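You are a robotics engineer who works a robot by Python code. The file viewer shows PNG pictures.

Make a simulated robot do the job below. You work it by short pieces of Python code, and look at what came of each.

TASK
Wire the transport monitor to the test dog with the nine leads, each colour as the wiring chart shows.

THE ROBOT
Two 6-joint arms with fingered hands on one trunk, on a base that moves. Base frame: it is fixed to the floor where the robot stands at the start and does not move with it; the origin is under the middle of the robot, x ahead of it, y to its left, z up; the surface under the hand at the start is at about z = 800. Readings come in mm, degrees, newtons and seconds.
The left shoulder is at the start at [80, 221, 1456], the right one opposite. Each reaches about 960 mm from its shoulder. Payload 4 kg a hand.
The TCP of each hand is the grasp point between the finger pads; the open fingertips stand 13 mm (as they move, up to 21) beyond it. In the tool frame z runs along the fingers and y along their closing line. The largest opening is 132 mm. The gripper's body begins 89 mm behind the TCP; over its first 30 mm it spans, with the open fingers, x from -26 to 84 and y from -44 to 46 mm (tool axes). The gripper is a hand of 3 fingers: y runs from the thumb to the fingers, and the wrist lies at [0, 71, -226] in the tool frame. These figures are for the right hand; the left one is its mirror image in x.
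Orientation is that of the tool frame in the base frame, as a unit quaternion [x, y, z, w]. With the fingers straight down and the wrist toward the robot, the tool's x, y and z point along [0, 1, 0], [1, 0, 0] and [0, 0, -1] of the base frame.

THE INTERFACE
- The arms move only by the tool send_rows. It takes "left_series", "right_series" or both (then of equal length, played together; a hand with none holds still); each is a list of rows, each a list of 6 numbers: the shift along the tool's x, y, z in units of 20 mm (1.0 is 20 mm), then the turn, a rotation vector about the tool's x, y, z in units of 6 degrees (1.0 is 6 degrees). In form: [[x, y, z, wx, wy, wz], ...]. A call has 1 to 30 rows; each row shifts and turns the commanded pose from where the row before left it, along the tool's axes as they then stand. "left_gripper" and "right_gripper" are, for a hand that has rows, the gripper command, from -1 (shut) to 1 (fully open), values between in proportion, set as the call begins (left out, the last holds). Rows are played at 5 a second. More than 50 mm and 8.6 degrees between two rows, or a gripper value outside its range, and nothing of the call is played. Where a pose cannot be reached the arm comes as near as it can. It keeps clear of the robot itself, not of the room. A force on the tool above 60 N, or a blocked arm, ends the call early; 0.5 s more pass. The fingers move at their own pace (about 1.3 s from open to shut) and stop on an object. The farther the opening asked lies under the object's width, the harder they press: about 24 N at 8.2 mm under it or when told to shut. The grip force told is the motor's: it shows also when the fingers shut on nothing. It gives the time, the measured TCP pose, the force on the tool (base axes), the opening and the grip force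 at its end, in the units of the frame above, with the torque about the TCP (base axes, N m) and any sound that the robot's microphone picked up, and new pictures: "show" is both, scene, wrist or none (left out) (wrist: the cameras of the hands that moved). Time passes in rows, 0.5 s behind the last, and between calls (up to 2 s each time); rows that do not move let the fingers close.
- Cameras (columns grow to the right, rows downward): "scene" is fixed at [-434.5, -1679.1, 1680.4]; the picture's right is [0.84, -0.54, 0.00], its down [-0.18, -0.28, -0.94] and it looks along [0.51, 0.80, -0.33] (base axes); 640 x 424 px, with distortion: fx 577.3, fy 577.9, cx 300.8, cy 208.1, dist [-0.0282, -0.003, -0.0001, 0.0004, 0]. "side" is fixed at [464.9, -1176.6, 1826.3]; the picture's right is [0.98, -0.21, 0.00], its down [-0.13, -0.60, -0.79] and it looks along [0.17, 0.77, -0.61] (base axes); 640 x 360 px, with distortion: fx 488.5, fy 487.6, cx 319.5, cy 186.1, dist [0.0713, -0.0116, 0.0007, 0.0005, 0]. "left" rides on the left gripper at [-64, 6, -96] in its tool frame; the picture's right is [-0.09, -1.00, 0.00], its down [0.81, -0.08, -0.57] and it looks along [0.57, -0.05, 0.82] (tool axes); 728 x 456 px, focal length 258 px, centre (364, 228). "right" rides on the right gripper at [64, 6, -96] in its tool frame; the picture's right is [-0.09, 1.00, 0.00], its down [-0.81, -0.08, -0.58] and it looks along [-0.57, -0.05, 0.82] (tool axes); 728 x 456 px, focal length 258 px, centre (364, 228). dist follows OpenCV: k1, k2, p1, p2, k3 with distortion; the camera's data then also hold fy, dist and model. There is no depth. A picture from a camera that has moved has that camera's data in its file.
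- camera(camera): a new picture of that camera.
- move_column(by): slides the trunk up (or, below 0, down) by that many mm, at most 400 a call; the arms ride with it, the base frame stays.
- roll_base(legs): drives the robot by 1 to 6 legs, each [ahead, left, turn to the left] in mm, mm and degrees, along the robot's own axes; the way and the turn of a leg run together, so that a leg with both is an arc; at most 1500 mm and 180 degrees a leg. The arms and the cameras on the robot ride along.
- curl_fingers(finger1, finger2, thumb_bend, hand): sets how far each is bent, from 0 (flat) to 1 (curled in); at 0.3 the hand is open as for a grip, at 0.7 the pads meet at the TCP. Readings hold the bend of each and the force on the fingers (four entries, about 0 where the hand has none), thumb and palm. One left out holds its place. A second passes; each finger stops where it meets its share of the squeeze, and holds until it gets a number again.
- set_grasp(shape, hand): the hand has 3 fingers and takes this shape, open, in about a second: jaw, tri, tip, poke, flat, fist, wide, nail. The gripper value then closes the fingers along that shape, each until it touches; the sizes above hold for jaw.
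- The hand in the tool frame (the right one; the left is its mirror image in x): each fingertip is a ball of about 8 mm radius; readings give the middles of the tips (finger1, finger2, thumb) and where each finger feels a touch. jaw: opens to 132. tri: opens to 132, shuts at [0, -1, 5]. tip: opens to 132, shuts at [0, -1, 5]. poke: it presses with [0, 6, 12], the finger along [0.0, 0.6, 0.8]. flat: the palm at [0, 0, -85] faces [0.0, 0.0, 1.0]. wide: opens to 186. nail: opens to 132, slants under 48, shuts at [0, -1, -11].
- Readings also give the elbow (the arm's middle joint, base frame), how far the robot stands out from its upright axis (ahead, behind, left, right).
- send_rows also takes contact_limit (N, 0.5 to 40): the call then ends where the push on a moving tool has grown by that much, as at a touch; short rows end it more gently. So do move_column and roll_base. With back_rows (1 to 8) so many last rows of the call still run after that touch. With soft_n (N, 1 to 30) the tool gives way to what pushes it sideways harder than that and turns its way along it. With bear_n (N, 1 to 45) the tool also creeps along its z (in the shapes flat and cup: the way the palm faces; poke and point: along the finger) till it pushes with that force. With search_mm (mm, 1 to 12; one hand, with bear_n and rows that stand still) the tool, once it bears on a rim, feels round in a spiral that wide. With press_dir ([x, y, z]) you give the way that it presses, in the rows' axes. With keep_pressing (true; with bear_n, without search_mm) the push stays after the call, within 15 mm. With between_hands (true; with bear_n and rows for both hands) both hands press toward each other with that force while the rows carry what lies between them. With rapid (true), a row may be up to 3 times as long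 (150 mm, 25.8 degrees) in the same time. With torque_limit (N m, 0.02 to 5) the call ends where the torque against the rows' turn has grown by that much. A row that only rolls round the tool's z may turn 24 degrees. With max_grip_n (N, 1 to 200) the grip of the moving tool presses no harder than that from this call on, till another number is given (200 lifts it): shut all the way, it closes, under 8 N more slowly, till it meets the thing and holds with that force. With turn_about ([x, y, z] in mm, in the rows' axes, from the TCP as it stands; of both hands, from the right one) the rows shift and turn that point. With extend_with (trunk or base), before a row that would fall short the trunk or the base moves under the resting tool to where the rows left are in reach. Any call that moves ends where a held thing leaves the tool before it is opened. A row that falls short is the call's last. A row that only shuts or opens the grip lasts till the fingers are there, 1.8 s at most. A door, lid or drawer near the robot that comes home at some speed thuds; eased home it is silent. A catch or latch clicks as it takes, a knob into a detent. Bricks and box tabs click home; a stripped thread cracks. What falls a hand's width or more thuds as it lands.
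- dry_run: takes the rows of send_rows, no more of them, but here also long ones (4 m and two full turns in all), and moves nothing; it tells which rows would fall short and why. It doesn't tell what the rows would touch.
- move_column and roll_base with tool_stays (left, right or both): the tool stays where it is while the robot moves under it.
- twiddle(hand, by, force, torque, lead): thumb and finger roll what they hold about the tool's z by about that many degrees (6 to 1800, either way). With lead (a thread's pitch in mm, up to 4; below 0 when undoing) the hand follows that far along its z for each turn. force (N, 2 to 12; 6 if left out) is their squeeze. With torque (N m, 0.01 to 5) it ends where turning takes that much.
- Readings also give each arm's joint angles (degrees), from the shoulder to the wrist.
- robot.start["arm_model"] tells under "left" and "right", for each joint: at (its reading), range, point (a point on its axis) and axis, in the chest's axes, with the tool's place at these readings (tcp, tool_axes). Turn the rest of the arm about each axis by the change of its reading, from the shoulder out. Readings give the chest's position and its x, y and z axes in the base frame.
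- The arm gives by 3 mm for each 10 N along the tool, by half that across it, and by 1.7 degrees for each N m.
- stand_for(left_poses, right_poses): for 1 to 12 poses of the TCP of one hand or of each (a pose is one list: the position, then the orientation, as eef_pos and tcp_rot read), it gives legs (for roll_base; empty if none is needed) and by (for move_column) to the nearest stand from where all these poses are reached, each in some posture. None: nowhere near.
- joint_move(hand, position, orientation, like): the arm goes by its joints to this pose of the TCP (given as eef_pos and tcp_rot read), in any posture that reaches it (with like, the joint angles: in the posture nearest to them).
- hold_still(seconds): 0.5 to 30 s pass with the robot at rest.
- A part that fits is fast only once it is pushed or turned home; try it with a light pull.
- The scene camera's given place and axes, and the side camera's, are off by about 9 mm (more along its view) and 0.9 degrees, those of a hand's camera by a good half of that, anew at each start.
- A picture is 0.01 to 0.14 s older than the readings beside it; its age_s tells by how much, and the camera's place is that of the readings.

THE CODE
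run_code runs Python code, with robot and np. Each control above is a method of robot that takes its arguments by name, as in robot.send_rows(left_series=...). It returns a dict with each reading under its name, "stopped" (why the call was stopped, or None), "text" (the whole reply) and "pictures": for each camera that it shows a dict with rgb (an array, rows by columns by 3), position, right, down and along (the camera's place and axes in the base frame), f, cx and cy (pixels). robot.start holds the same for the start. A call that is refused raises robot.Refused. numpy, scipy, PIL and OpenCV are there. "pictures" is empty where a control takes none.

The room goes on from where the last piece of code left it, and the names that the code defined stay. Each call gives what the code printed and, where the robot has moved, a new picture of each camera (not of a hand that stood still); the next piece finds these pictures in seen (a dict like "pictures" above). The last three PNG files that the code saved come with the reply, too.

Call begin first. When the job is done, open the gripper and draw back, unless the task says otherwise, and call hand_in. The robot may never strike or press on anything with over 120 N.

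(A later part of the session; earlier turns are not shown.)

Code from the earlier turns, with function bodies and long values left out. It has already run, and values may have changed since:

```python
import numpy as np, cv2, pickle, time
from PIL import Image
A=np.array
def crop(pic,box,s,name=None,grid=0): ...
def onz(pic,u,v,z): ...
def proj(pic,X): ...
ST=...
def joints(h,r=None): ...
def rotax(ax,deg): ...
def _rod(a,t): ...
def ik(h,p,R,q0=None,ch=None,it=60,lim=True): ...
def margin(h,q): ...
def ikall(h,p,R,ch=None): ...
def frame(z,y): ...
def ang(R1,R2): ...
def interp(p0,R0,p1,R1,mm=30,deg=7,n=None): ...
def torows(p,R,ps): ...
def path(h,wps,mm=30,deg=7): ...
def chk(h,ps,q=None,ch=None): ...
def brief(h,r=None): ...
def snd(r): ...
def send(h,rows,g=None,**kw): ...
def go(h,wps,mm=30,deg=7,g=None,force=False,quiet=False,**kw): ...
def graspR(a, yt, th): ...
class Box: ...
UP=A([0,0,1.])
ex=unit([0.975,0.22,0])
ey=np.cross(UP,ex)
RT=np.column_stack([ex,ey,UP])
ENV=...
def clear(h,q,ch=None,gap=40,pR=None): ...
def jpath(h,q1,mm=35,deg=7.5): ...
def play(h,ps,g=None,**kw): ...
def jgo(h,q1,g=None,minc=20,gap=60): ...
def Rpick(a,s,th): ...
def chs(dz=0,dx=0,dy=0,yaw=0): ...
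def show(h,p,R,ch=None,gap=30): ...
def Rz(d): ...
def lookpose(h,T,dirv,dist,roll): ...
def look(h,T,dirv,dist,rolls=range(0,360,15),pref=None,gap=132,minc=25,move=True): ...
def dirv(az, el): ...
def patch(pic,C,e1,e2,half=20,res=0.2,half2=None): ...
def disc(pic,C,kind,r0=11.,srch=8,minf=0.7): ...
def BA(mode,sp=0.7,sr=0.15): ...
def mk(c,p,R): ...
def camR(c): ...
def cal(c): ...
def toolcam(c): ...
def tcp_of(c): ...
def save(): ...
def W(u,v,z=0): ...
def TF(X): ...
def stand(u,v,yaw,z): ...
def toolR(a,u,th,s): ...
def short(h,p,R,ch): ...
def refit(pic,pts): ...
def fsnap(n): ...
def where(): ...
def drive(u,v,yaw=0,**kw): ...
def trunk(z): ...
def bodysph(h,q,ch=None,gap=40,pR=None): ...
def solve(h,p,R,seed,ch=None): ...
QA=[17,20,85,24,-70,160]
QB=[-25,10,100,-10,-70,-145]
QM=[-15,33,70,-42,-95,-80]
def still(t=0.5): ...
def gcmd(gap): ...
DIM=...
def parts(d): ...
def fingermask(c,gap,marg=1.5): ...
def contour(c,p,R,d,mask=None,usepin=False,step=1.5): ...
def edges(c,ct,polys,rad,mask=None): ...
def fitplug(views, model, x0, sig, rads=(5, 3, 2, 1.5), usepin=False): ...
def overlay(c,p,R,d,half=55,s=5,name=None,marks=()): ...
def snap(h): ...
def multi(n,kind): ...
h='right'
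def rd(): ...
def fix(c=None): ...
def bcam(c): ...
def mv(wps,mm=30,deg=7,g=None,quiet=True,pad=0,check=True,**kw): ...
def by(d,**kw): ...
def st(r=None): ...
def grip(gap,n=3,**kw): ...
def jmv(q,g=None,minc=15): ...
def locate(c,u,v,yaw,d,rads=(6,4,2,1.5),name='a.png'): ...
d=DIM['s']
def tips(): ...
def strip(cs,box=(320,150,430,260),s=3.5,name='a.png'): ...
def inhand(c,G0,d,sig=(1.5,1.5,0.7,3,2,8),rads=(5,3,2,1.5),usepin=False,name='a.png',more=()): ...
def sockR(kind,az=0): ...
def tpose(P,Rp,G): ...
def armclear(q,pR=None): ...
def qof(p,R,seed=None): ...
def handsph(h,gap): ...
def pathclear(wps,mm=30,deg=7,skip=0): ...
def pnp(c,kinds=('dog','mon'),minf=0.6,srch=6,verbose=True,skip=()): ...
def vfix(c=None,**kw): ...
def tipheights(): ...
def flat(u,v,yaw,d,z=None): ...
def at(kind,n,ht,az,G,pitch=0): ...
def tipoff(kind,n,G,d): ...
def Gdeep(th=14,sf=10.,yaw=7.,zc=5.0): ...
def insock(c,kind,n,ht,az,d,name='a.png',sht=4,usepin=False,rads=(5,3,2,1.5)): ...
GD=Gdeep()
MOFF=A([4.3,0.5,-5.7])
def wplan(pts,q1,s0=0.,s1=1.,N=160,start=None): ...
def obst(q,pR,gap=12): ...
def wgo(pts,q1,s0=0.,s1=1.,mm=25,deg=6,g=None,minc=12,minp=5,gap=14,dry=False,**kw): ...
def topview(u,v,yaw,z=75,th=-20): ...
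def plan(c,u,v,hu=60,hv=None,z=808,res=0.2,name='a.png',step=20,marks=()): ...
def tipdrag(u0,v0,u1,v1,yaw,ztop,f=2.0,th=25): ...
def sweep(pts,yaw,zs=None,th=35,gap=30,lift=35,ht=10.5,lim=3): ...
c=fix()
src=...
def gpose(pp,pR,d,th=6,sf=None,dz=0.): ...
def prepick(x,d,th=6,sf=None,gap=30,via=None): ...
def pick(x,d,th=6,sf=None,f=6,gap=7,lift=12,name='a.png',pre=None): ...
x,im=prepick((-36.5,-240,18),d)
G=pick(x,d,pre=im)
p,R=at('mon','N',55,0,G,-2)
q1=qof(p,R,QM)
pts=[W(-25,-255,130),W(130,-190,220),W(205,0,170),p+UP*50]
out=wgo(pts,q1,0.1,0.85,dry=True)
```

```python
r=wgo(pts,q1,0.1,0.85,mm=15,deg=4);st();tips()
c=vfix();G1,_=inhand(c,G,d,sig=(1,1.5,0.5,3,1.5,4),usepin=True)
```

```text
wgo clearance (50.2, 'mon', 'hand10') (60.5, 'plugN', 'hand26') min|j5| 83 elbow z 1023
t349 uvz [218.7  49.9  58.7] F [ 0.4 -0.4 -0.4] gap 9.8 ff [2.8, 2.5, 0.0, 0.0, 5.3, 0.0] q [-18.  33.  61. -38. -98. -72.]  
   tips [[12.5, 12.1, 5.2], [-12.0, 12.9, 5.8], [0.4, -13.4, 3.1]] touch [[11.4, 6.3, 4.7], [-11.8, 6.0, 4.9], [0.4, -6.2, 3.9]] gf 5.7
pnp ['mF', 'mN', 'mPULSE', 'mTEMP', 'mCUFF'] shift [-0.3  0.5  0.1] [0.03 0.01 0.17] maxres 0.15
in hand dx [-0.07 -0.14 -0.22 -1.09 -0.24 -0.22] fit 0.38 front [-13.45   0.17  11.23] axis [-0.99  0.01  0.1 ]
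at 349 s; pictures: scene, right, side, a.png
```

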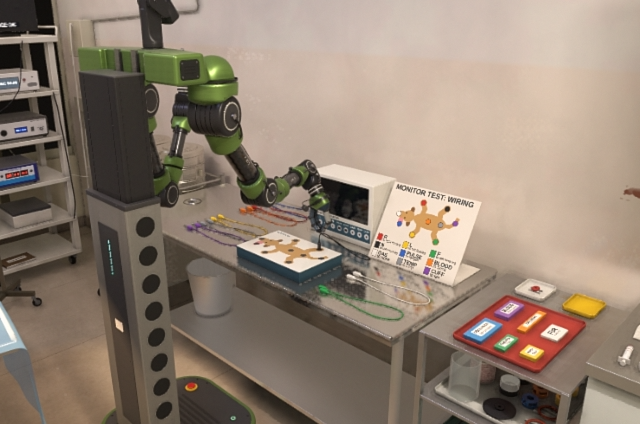

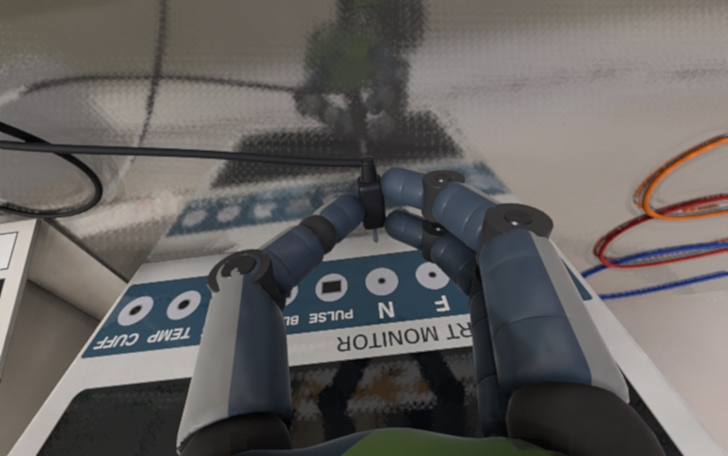

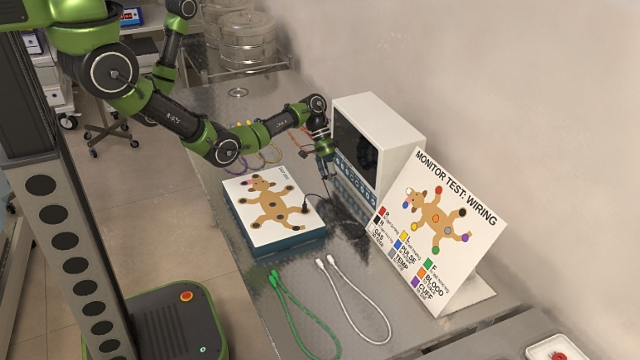

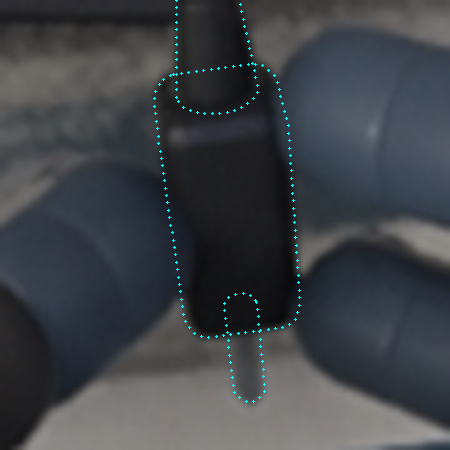

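```python
src = r'''
def axis(kind):return -UP if kind=='dog' else ex
def axf(kind,r=None):
    r=r or ST.r;return -float(A(r.get('right_mean force',r['right_wrist_force']))@axis(kind))
def aim(kind,n,az,G,d,pitch=-2,out=(6,2)):
    for o in out:
        mv(at(kind,n,d['pl']+o,az,G,pitch),mm=8,deg=3,pad=2)
        c=vfix(verbose=False)
    print('tip',tipoff(kind,n,G,d));return c
def partin(kind,n,az,G,d,pitch=-2,fmax=4.0,end=None,name='a.png'):
    c0=aim(kind,n,az,G,d,pitch)
    mv(at(kind,n,d['pl']+1.5,az,G,pitch),mm=8,pad=1)
    if end is None:end=20.5+G[0][0]+0.5   # front ball just clear of the panel
    ht=d['pl']+1.5;a=axis(kind);fs=[];F0=A(ST.r['right_wrist_force'])
    for k in range(24):
        s=min(2.0 if k<3 or d['pl']<20 else 3.0,max(ht-end+0.45*max(fs[-1:]+[0]),0))
        if s<0.5:break
        r=by(a*s,pad=3);ht-=s;fs.append(round(axf(kind),1))
        if fs[-1]>fmax:break
    c=vfix(verbose=False);G2,im=inhand(c,G,d,sig=(1.5,1.5,0.5,3,2,4),name=None)
    t=tipoff(kind,n,G2,d);print('forces',fs,'tip',t,snd(r));st()
    Image.fromarray(np.hstack([overlay(toolcam(c0),*G,d,half=45,s=5),im])).save(name)
    return d['pl']-float((t@RT.T)@a)
def regrip(kind,n,az,ht,d,GD,gap=19,name='a.png'):
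    a=axis(kind);f=axf(kind)
    if f>1:by(-a*f*0.42,pad=1)
    grip(gap,5);fix() if False else None;vfix(verbose=False)
    p,R=at(kind,n,ht,az,GD)
    mv([(ST.B[0]-a*3,None),(p,R)],mm=4,deg=3,pad=2)
    c=vfix(verbose=False);xs,im=insock(c,kind,n,ht,az,d,name=name);return xs
def home(kind,n,az,ht,d,GD,f=14,fmax=13.5,steps=14,name='a.png'):
    a=axis(kind)
    mv(at(kind,n,ht,az,GD),pad=1)
    grip(0,9,max_grip_n=f);st();fs=[];heard='';tot=0
    for k in range(steps):
        s=2.0 if not heard else 1.2
        r=by(a*s,pad=3);tot+=s;fs.append(round(axf(kind),1));heard+=snd(r)
        if snd(r):fs[-1]=str(fs[-1])+'*'
        if axf(kind)>fmax or (heard and axf(kind)>10.5):break
    print('forces',fs,heard);st()
    for k in range(4):
        f=axf(kind)
        if abs(f)<1.2:break
        by(-a*f*0.42,mm=3,pad=3)
    c=vfix(verbose=False);xs,im=insock(c,kind,n,1,az,d,name=name);st();return heard,xs
'''
open('h22.py','w').write(src); exec(src)
G=G1
p,R=at('mon','N',7.5,0,G,-2);print(armclear(qof(p,R),(p,R)))
ht=partin('mon','N',0,G,d);print(ht)
```

```text
{'tips': (2, 'mon'), 'fing': (2, 'mon'), 'body': (8, 'mon'), 'wrist': (9, 'mon'), 'fore': (12, 'mon'), 'elbow': (205, 'dog'), 'upper': (251, 'dog')}
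tip [-1.8  0.4 -0.5]
in hand dx [-0.77 -0.26 -0.07  1.9  -0.91  0.36] fit 0.35 front [-12.7    0.03  10.93] axis [-1.    0.01  0.08]
forces [0.0, 0.9, 2.6, 4.1] tip [ 4.2 -0.5  0.6] 
t355 uvz [267.   49.7  57.3] F [-4.1  1.   0.9] gap 8.6 ff [2.6, 3.2, 0.0, 0.1, 5.3, 0.1] q [-17.  44.  40. -36. -90. -68.]  
9.8
at 355 s; pictures: scene, right, side, a.png
```

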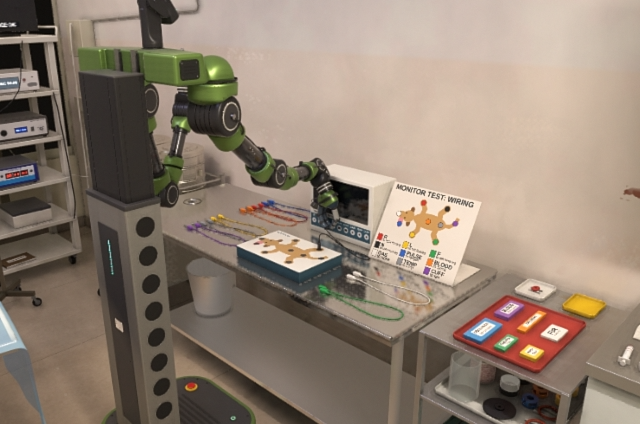

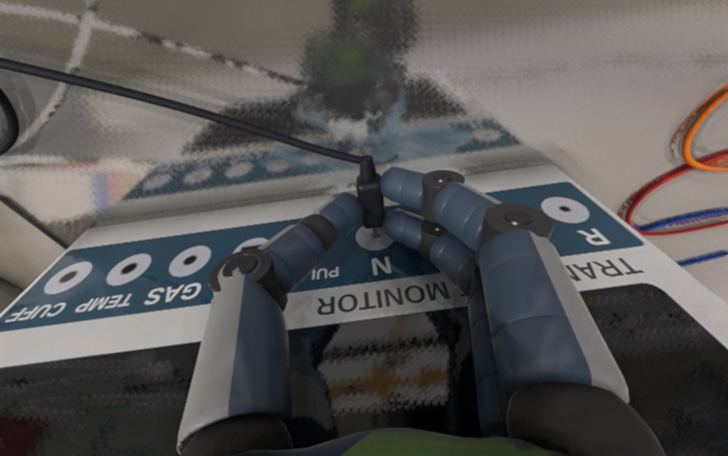

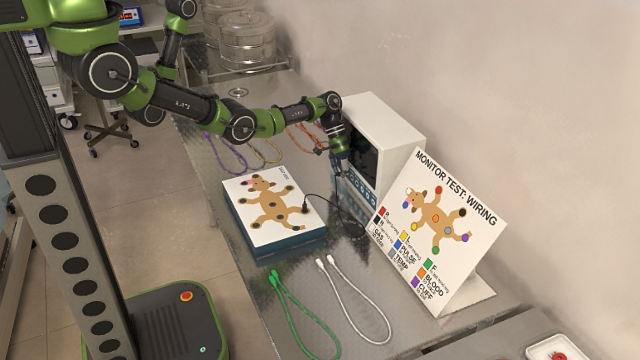

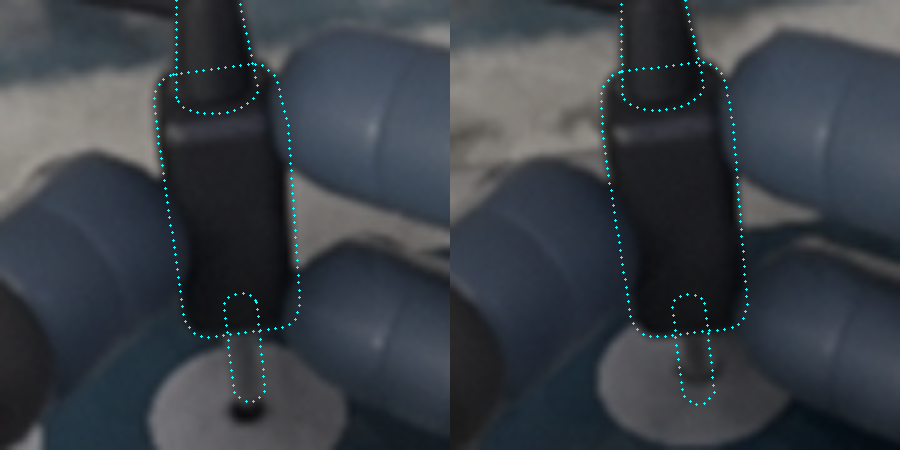

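```python
for k in range(3):
    r=by(ex*1.2,pad=3);print((A(r['right_mean force'])@RT).round(1),r['right_finger forces'])
    if axf('mon')>5.5:break
c=vfix(verbose=False);G2,im=inhand(c,G,d,sig=(1.5,1.5,0.5,3,2,4),name=None);t=tipoff('mon','N',G2,d);print(t)
if t[0]>5:
    xs=regrip('mon','N',0,d['pl']-t[0],d,GD)
```

```text
[-2.6  0.9  0.6] [2.5, 3.6, 0.1, 0.0, 5.4, 0.0]
[-4.3  0.9 -0. ] [2.5, 3.6, 0.1, 0.0, 5.2, 0.0]
[-5.4 -0.1  0.5] [2.7, 3.5, 0.0, 0.0, 5.5, 0.0]
in hand dx [-0.73  0.16 -0.08  0.8  -1.01  0.22] fit 0.38 front [-12.74   0.4   10.94] axis [-1.    0.01  0.08]
[ 7.8 -0.1  0.4]
in socket: stands out 6.9 roll,pitch,yaw [ 0.15 -0.89 -0.13] fit 0.25
at 362 s; pictures: scene, right, side, a.png
```

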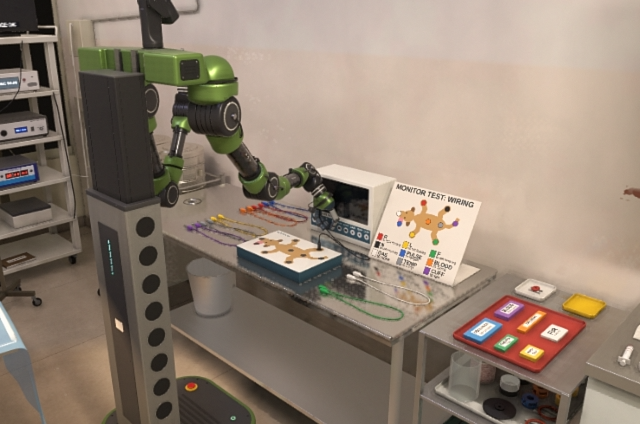

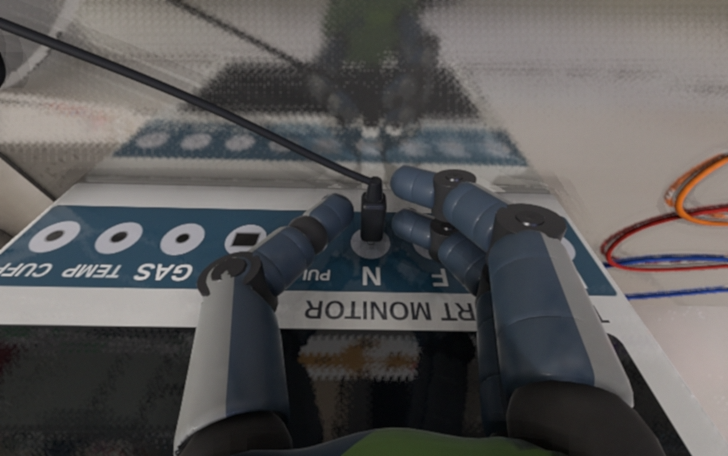

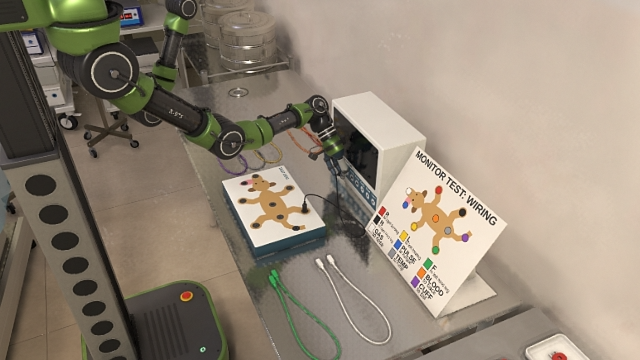

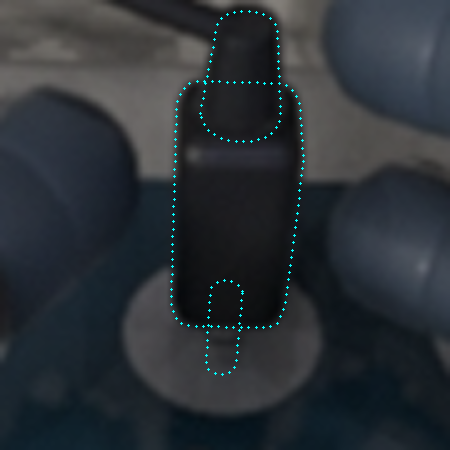

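```python
heard,xs=home('mon','N',0,xs[0],d,GD)
if heard:
    grip(20,5,max_grip_n=200);p,R=ST.B
    mv([(p-R[:,2]*40,R),(p-R[:,2]*90-ex*30,R)],mm=15);c=vfix()
    crop(fsnap('side'),(200,120,440,300),4,'b.png')
```

```text
t365 uvz [260.7  50.   51.3] F [-0.1 -0.   0.1] gap 7.2 ff [6.3, 6.9, 0.0, 0.1, 13.7, 0.0] q [-19.  36.  53. -44. -87. -71.]  
forces [3.5, 6.4, 8.9, 9.0, '8.3*', 11.0] heard: snap
t371 uvz [268.4  48.9  50.9] F [-11.   -0.9   1.9] gap 7.4 ff [8.1, 7.2, 0.1, 0.0, 14.6, 0.1] q [-19.  38.  49. -44. -85. -70.]  
in socket: stands out 0.7 roll,pitch,yaw [-1.32  0.07 -0.44] fit 0.28
t373 uvz [267.4  50.6  52.2] F [ 0.7 -1.8  0. ] gap 7.4 ff [6.0, 6.9, 0.0, 0.0, 14.1, 0.0] q [-19.  37.  51. -44. -86. -70.]  
pnp ['mN', 'mBLOOD', 'mGAS', 'mTEMP', 'mCUFF'] shift [-0.3  0.5 -0.8] [-0.01  0.04  0.09] maxres 0.11
at 376 s; pictures: scene, right, side, a.png, b.png
```

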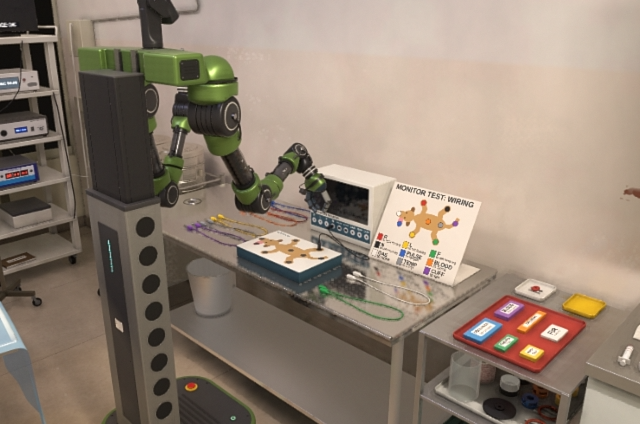

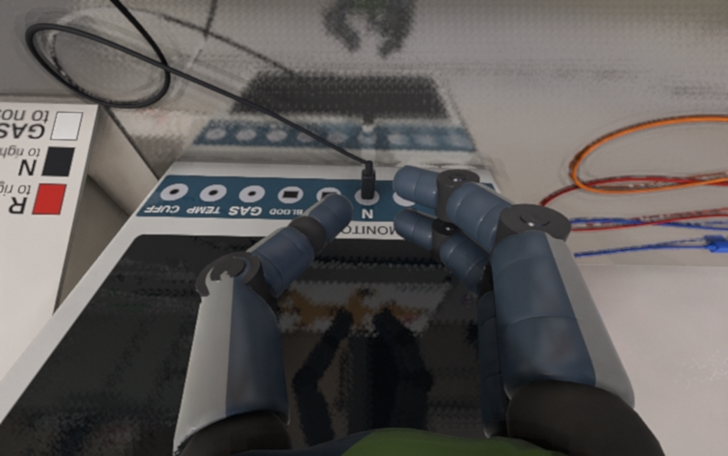

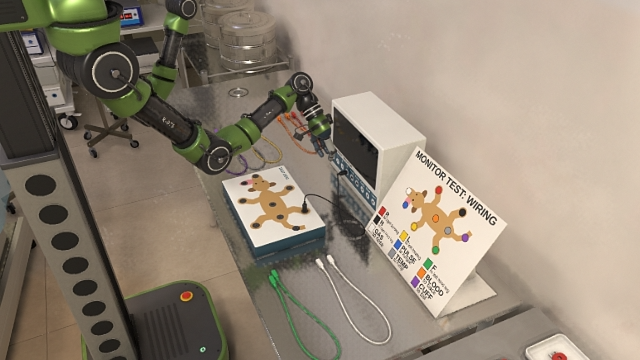

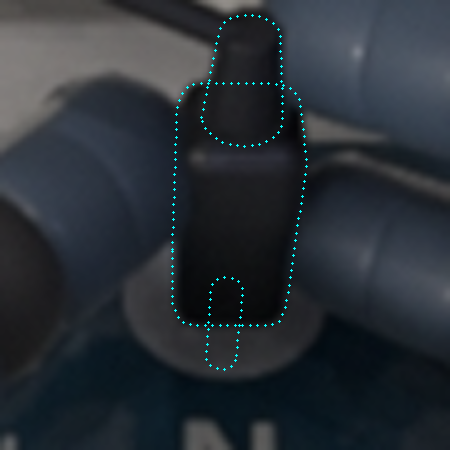

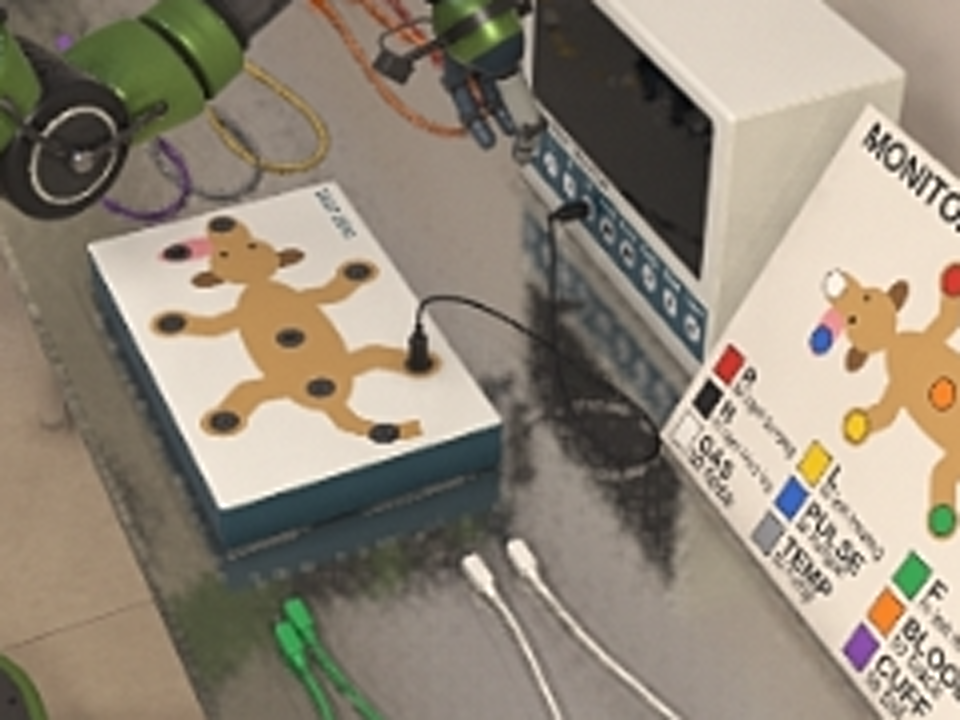

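```python
QN=A([10,5,125,30,-70,100.])
wgo([W(150,40,260)],QN,0.15,1,g=gcmd(90),gap=90)
drive(-440,680);ST.B=rd()
for u in(270,370):
    for yw in(0,10,20):
        try:print(u,yw,qof(*topview(u,530,yw,z=55,th=-25),QA))
        except Exception as e:print(u,yw,e)
for u in(240,280,345,410):
    try:print('pick',u,qof(*gpose(*flat(u,550,0,d),d),QA))
    except Exception as e:print(u,e)
```

```text
wgo clearance (71.4, 'mon', 'hand20') (103.3, 'plugN', 'hand26') min|j5| 70 elbow z 1024
base [-437.89  677.6    -0.12]  
270 0 no ik [-17.25  35.73  52.19 -36.3  -57.08 172.  ] 105.3
270 10 no ik [-16.15  30.33  60.82 -28.71 -53.81 172.  ] 53.7
270 20 [-14.79  26.71  66.46 -19.64 -50.97 171.9 ]
370 0 no ik [-15.11  67.27   2.   -56.23 -28.82 172.  ] 159.6
370 10 no ik [-14.14  60.99   4.99 -40.84 -29.07 172.  ] 76.5
370 20 no ik [-12.51  51.94  21.7  -25.4  -31.14 172.  ] 45.1
240 no ik [ -6.09  25.98  64.96   1.25 -52.83 172.  ] 60.4
280 no ik [ -5.68  34.27  51.24   1.7  -47.42 172.  ] 57.7
345 no ik [ -5.51  50.22  23.4   -0.14 -35.5  172.  ] 109.1
410 no ik [ -4.71  46.49  35.     1.58 -41.98 172.  ] 85.7
at 391 s; pictures: scene, right, left, side
```

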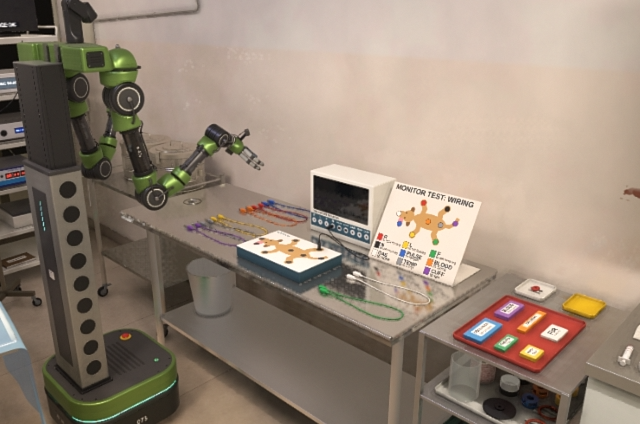

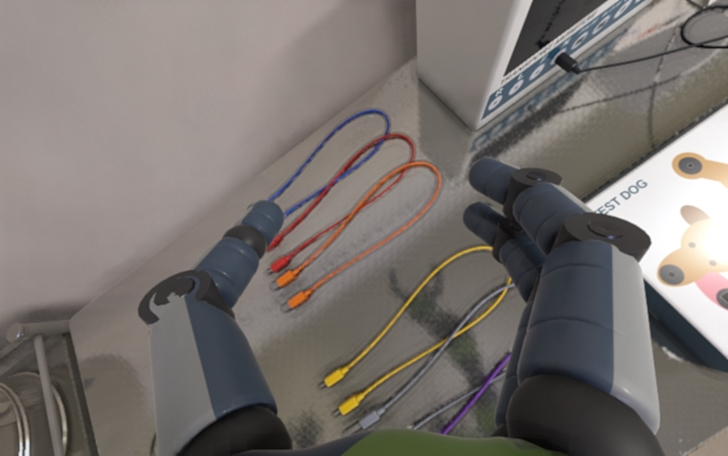

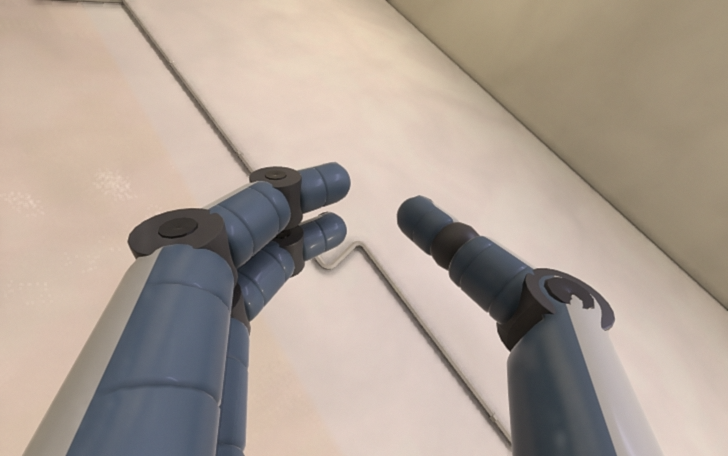

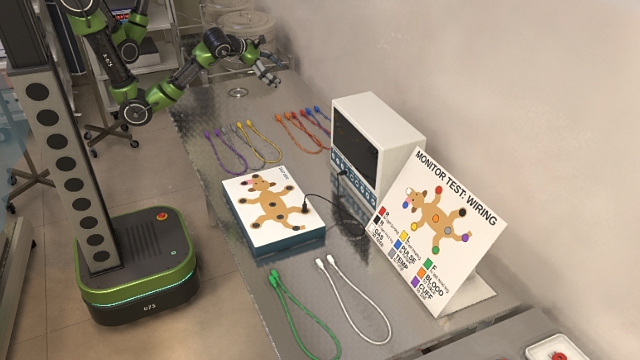

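```python
drive(-440,480);trunk(1330);ST.B=rd()
for u in(240,280,345,410):
    try:print('pick',u,qof(*gpose(*flat(u,550,0,d),d),QB))
    except Exception as e:print(u,e)
q=qof(*topview(260,535,0,z=50,th=-25),QB);print(q)
wgo([W(230,420,300),W(255,520,170)],q,0,0.7,gap=100,g=gcmd(105))
PV=[fix()]
for u,v,z,th,ro in[(330,535,45,-25,0),(380,535,45,-10,0),(300,535,45,10,0)]:
    mv(topview(u,v,0,z=z,th=th),pad=3);PV.append(fix())
plan(PV[1],330,535,110,45,res=0.22);
```

```text
base [-439.61  484.65   -0.12]  
pick 240 [ -25.44   36.14   59.51  -12.66  -59.51 -149.6 ]
pick 280 [ -23.9    44.8    43.98  -12.59  -52.46 -149.61]
345 no ik [ -21.73   66.65    2.    -13.8   -32.01 -147.83] 34.3
410 no ik [ -19.93   68.22    2.     -9.2   -32.6  -153.68] 90.2
[ -34.22   56.46   23.68  -45.11  -62.33 -139.83]
wgo clearance (62.5, 'table', 'hand10') (225.3, 'plugN', 'hand10') min|j5| 62 elbow z 955
Traceback (most recent call last):
  File "code61", line 10, in <module>
    mv(topview(u,v,0,z=z,th=th),pad=3);PV.append(fix())
    ~~^^^^^^^^^^^^^^^^^^^^^^^^^^^^^^^^
RuntimeError: path not reachable e=47.5 jump=19 q=[ -30.95   52.84   33.85  -37.99  -62.29 -150.67]
at 409 s; pictures: scene, right, left, side
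```

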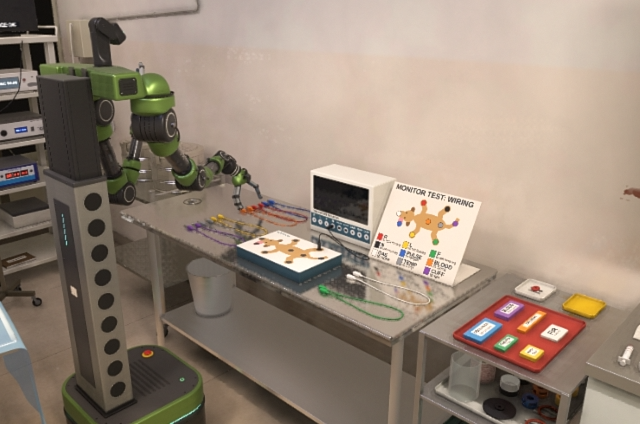

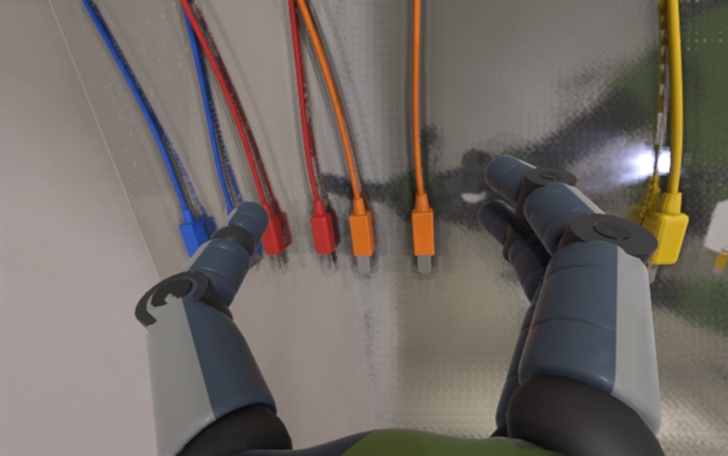

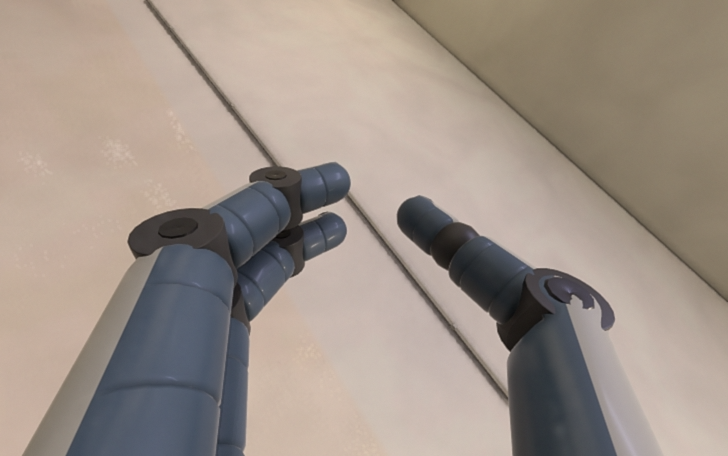

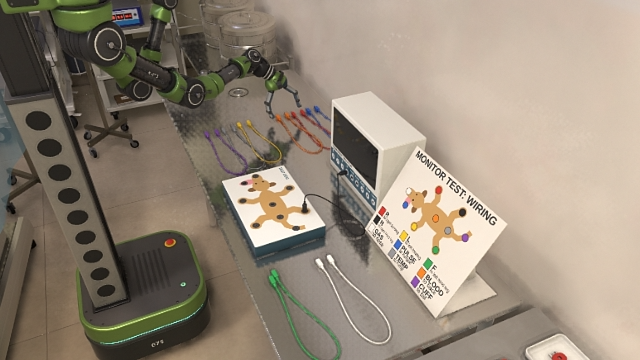

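```python
for u,v,z,th,ro in[(222,540,35,-25,0),(205,535,32,-15,-40),(225,560,40,-55,-25),(230,520,35,15,-20)]:
    p,R=topview(u,v,-5,z=z,th=th);R=rotax(ey,ro)@R
    try:
        if pathclear([(p,R)])>8:mv((p,R),pad=3,g=gcmd(50));PV.append(fix())
    except Exception as e:print(e)
X=TF(onz(PV[0],423,256,808));print(X)
Image.fromarray(np.hstack([crop(c,(lambda uv:(uv[0]-35,uv[1]-45,uv[0]+35,uv[1]+45))(proj(c,W(X[0],X[1]-10,7)).astype(int)),4) for c in PV])).save('a.png')
```

```text
path: clearance (17.9, 'table', 'hand10') joint margin 32 end q [ -36.   49.   37.  -45.  -71. -138.]
path: clearance (10.6, 'table', 'hand10') joint margin 35 end q [ -42.   20.   72.  -77.  -58. -107.]
unreachable [ -45.45   45.89   28.75  -81.33  -77.72 -112.47]
path: clearance (13.4, 'table', 'hand10') joint margin 33 end q [ -25.   17.   85.  -20.  -43. -139.]
[239.66 576.94   8.  ]
at 414 s; pictures: scene, right, side, a.png
```

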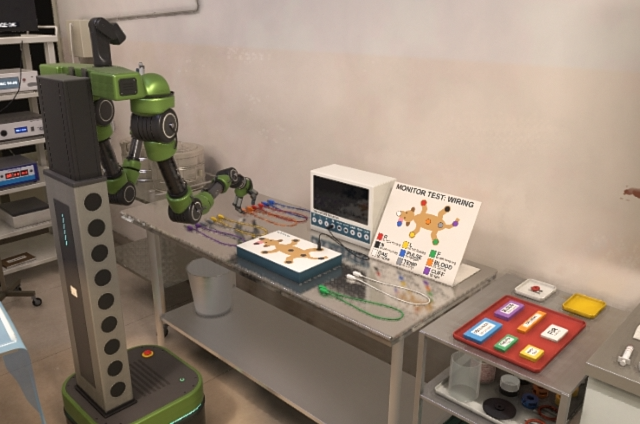

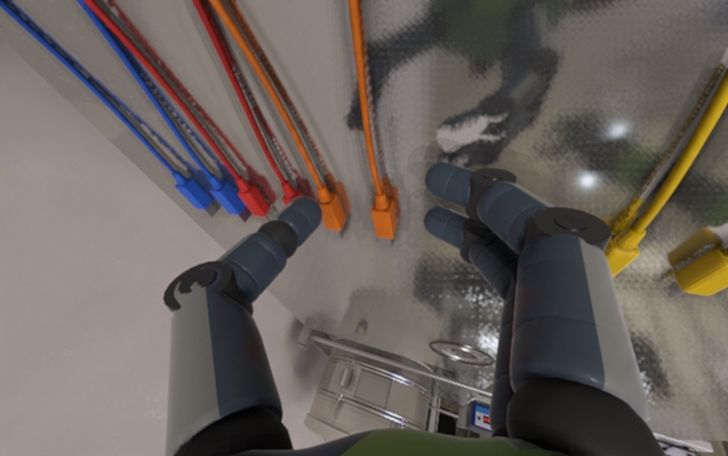

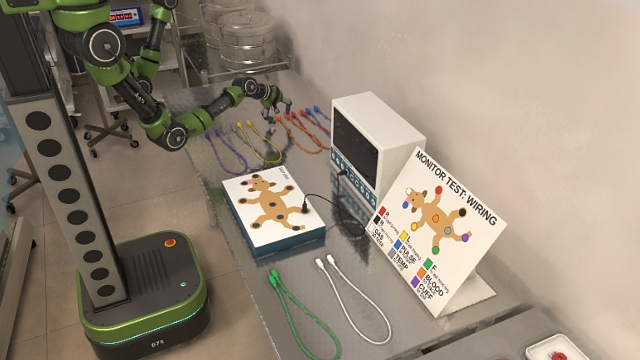

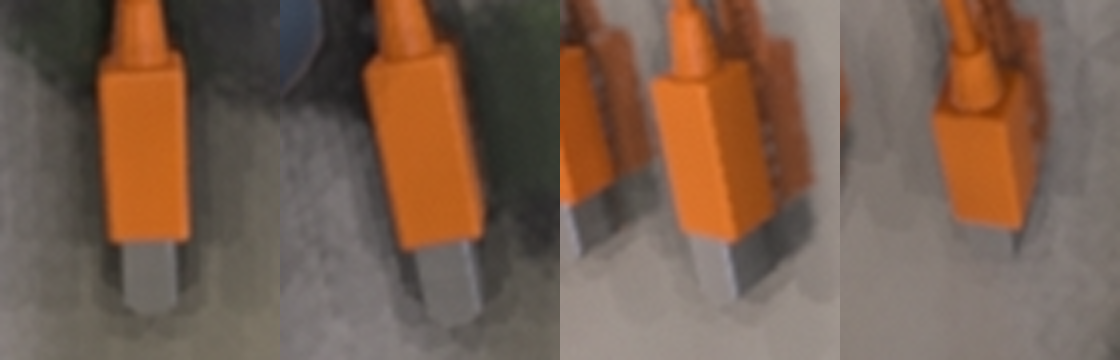

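```python
VW=[(c,fingermask(c,c['gap'])) for c in PV];d0=DIM['q']
def model(x,i):
    dd=dict(d0);dd.update(L=x[3],W=x[4],H=x[5],r1=x[6],r2=x[7],r=0.4);p,R=flat(x[0],x[1],x[2],dd);return p+x[8+3*i:11+3*i],R,dd
x,e=fitplug(VW,model,np.r_[X[0],X[1],0,26,12,13,3.9,2.8,np.zeros(12)],np.r_[5,5,5,2,2,2,.5,.5,np.ones(12)*.6])
print(x[:8],e);Image.fromarray(np.hstack([overlay(VW[i][0],*model(x,i),half=42,s=4) for i in range(4)])).save('a.png')
```

```text
[238.95 575.33  -0.28  27.28  12.2   10.87   3.87   2.96] 0.24615040668723773
at 414 s; pictures: a.png
```

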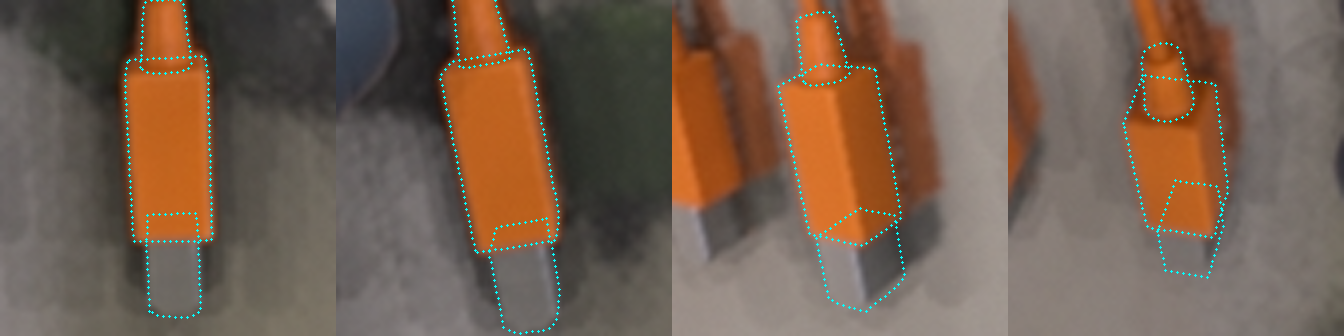

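```python
DIM['q'].update(L=26.,W=12.,H=12.,r=0.5,r1=3.8,r2=2.8)
mv(topview(215,540,0,z=170,th=0))
ch=stand(-422,600,0,1200)
for u in(305,345,410):print(u,short('right',gpose(*flat(u,575,0,d),d)[0]-MOFF,gpose(*flat(u,575,0,d),d)[1],ch))
p,R=at('mon','R',8,0,G,-2)
for vb in(600,500,400):print('mon',vb,short('right',p-MOFF,R,stand(-422,vb,0,1200)))
print(min((ENV[0].d(bodysph('left',joints('left'),ch)[0][:,:3])-bodysph('left',joints('left'),ch)[0][:,3])))
```

```text
305 [-15, 41, 73, -5, -76, -163]c75
345 [-14, 48, 60, -4, -70, -164]c110
410 [-13, 68, 20, -4, -50, -163]c152
mon 600 [17, 43, 77, -33, -100, -115]c9 [17, 43, 77, 147, 100, 65]c9
mon 500 [7, 40, 82, -37, -107, -110]c9 [7, 40, 82, 143, 107, 70]c9
mon 400 [-3, 39, 83, -40, -112, -103]c9 [-3, 39, 83, 140, 112, 77]c9
23.400891711834376
at 416 s; pictures: scene, right, side
```

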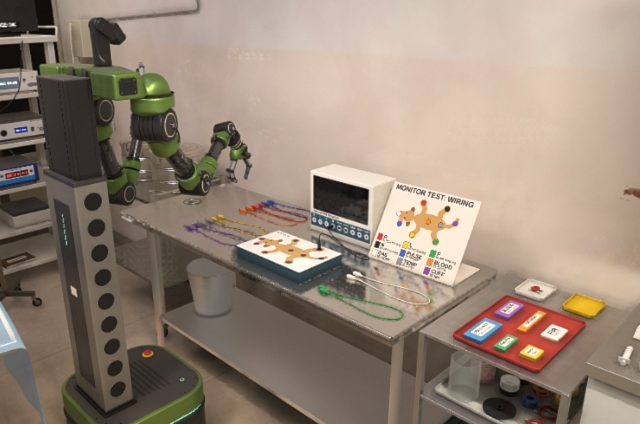

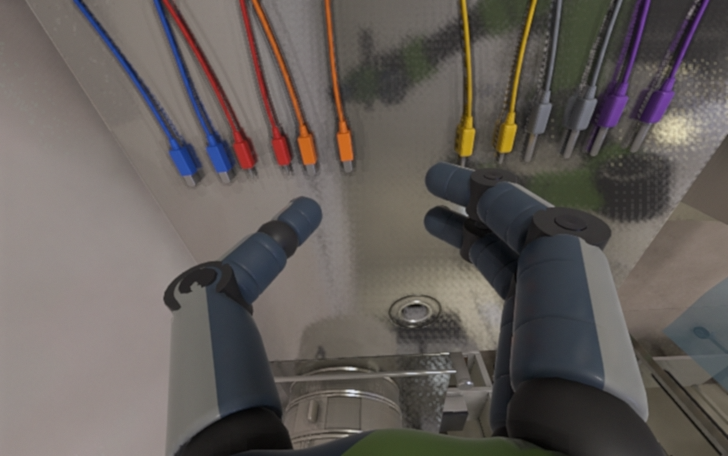

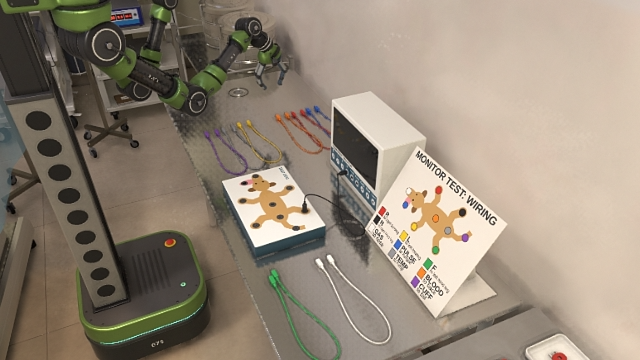

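```python
src = r'''
def leftclear():
    X=bodysph('left',joints('left'))[0];return min((b.d(X[:,:3])-X[:,3]).min() for b in ENV)
def spread(x,d,xn,th=6,to=27):
    """nest the thumb between the plug and its far neighbour at xn, open, lift"""
    pp,pR=flat(*x,d);gp,gR=gpose(pp,pR,d,th);n=-pR[:,1]
    sep=(flat(*xn,d)[0]-pp)@n;off=n*(sep/2-14.7)
    mv((gp+UP*16+off,gR),g=gcmd(12),pad=3)
    r=mv((gp+UP*5+off,gR),mm=2,contact_limit=1.8)
    if r['stopped']:by([0,0,0.7])
    grip(to,4);by([0,0,10],pad=1)
'''
open('h23.py','w').write(src); exec(src)
drive(-425,590);trunk(1245);ST.B=rd();print(leftclear())
x,im=prepick((344,575,0),d,via=70,gap=36)
c=fix();xb,im2=locate(c,370,575,0,DIM['q'],name=None)
Image.fromarray(np.hstack([im,im2])).save('a.png')
```

```text
base [-425.79  586.3    -0.32]  
58.61724377087215
plug [347.68 572.66  -0.09] fit 0.26
plug [375.24 573.22  -0.11] fit 0.23
at 422 s; pictures: scene, right, left, side, a.png
```

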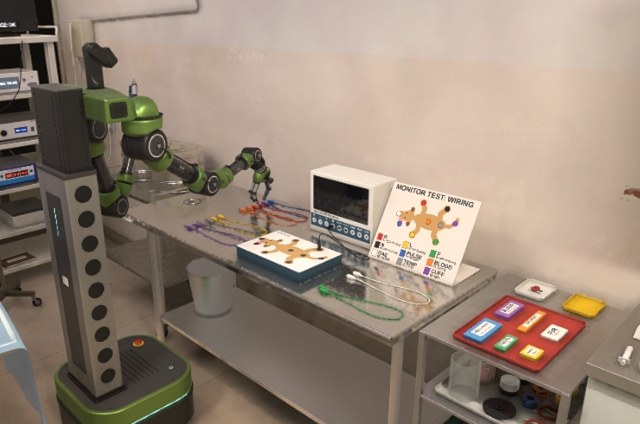

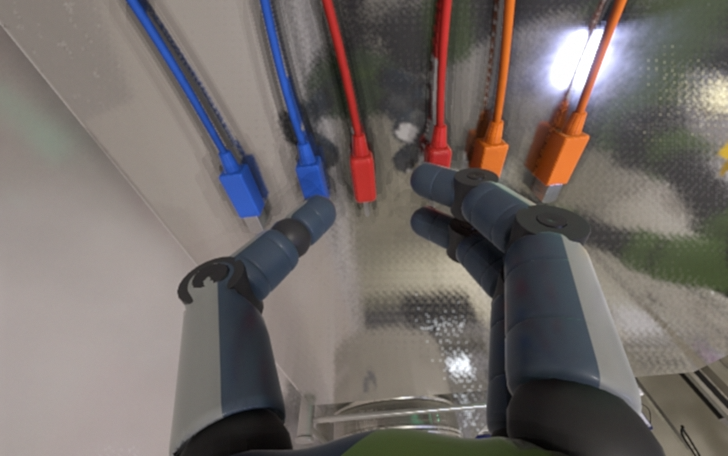

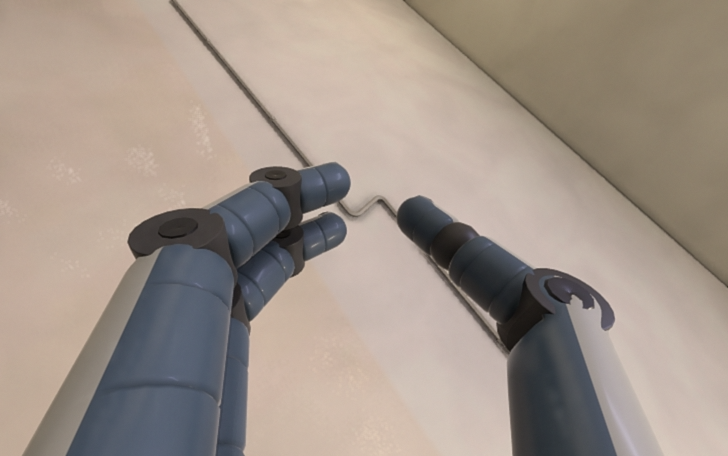

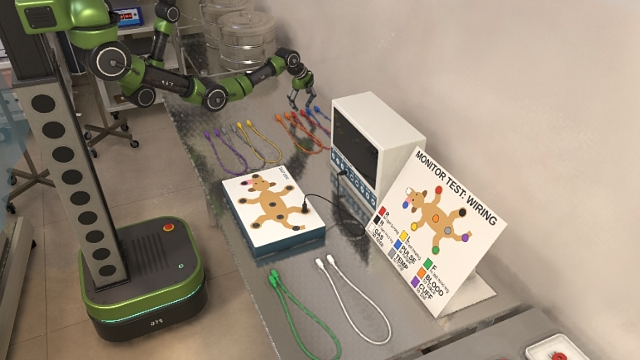

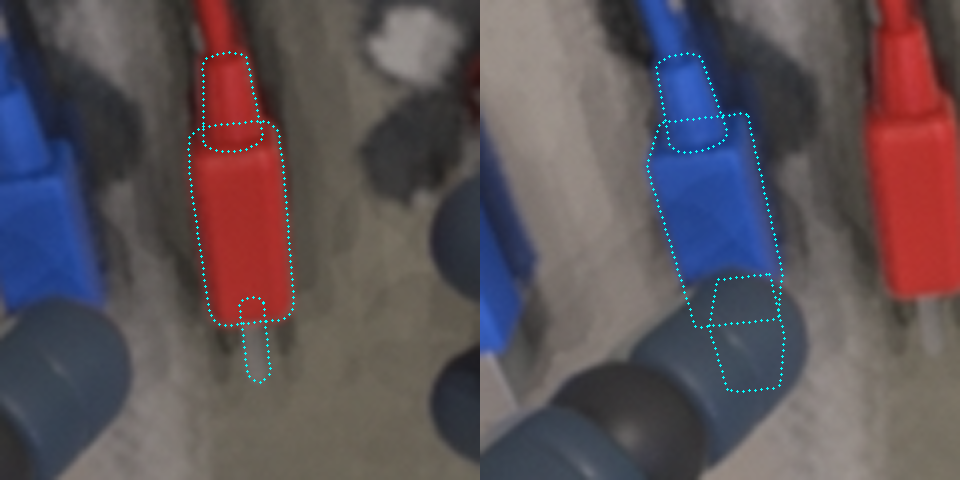

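```python
spread(x,d,xb)
x,im=prepick(x,d,gap=26)
G=pick(x,d,pre=im)
```

```text
plug [347.14 572.68  -0.64] fit 0.26
t431 uvz [346.3 558.9  13.3] F [-1.   0.1  0.9] gap 17.7 ff [0.0, 0.1, 0.0, 0.0, 0.3, 0.1] q [ -15.   49.   50.   -6.  -62. -161.] STOP:stopped in row 6 (right hand): the force on the tool changed by as much as was asked; the commanded pose now l 
touch -1.1 over plan
[0.1, 0.1, 0.0, 0.0, 1.5, 0.0] [None, None, [5.1, -20.3, 14.5]]
in hand dx [ 1.75  0.09  0.03  0.04 -0.02  0.29] fit 0.26 front [-14.12   0.01  11.1 ] axis [-0.99  0.01  0.1 ]
t435 uvz [346.7 560.   25.5] F [-0.1  0.3 -0.5] gap 10.0 ff [2.6, 3.0, 0.1, 0.0, 5.6, 0.0] q [ -15.   49.   52.   -6.  -63. -161.]  
   tips [[11.4, 12.2, 5.0], [-12.8, 12.4, 4.9], [-0.1, -14.0, 3.9]] touch [[11.9, 6.1, 5.6], [-11.6, 5.1, 5.5], [0.4, -6.9, 4.3]] gf 6.5
in hand dx [ 0.25 -0.05 -0.02 -1.27 -0.17 -2.32] fit 0.38 front [-14.37  -0.71  11.06] axis [-0.99 -0.04  0.1 ]
at 435 s; pictures: scene, right, side, a.png
```

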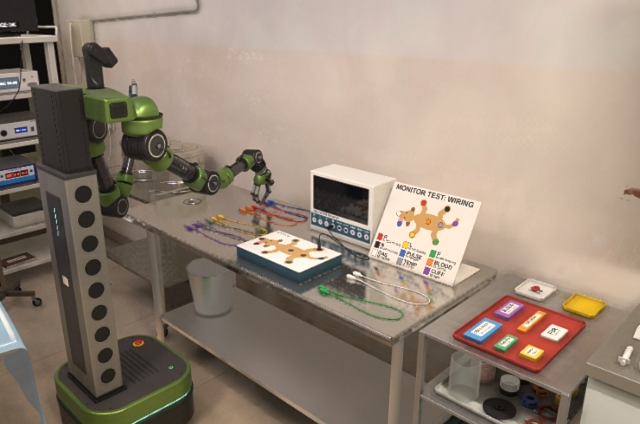

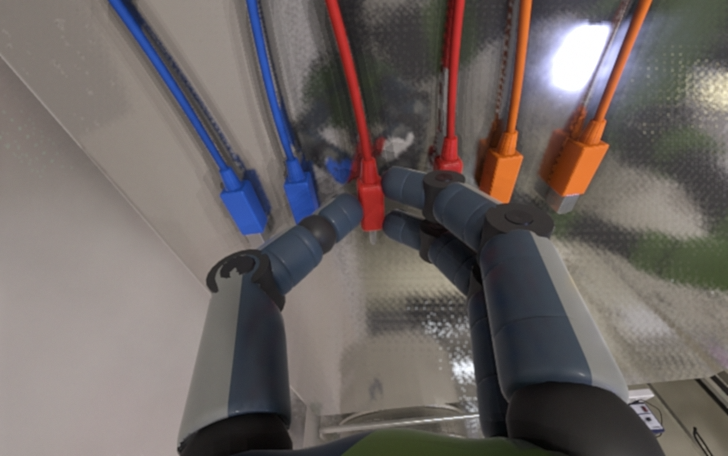

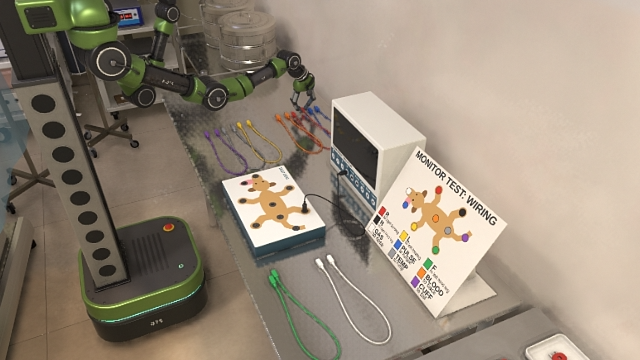

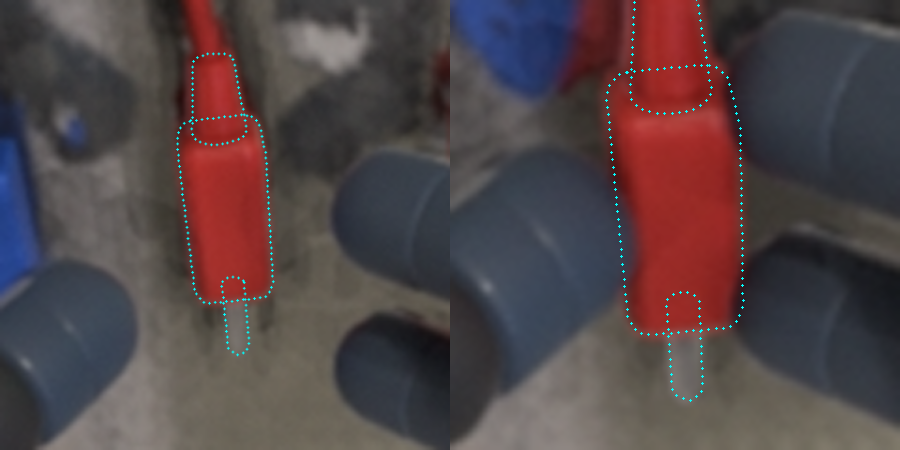

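```python
ST.zs=797.8
p,R=at('mon','R',55,0,G,-2);q1=qof(p,R,QM);print(q1)
pts=[W(345,545,90),W(290,380,130),W(205,260,120),p+UP*30]
r=wgo(pts,q1,0.2,0.9,mm=15,deg=4);st();tips()
c=vfix();G,_=inhand(c,G,d,sig=(1,1.5,0.5,3,1.5,4),usepin=True)
crop(fsnap('side'),(190,70,400,220),4,'b.png');
```

```text
[  16.01   33.08   86.41  -32.68  -98.18 -116.32]
wgo clearance (44.1, 'table', 'upper48') (193.2, 'plugN', 'hand34') min|j5| 63 elbow z 910
t445 uvz [218.  156.9  57.3] F [ 0.3 -0.  -0. ] gap 9.1 ff [2.2, 3.0, 0.0, 0.0, 5.2, 0.0] q [  16.   33.   87.  -33.  -98. -116.]  
   tips [[11.4, 12.2, 5.0], [-11.6, 10.3, 4.9], [-0.1, -14.0, 3.9]] touch [[11.9, 5.2, 4.5], [-11.3, 4.3, 5.7], [0.2, -8.0, 3.8]] gf 6.0
pnp ['mR', 'mL', 'mPULSE', 'mBLOOD', 'mGAS', 'mTEMP'] shift [-0.6  0.9  0.4] [0.08 0.02 0.04] maxres 0.30
in hand dx [-0.07 -1.17 -0.13  1.44  0.02 -1.09] fit 0.32 front [-14.23  -2.23  11.1 ] axis [-0.99 -0.05  0.1 ]
at 445 s; pictures: scene, right, side, a.png, b.png
```

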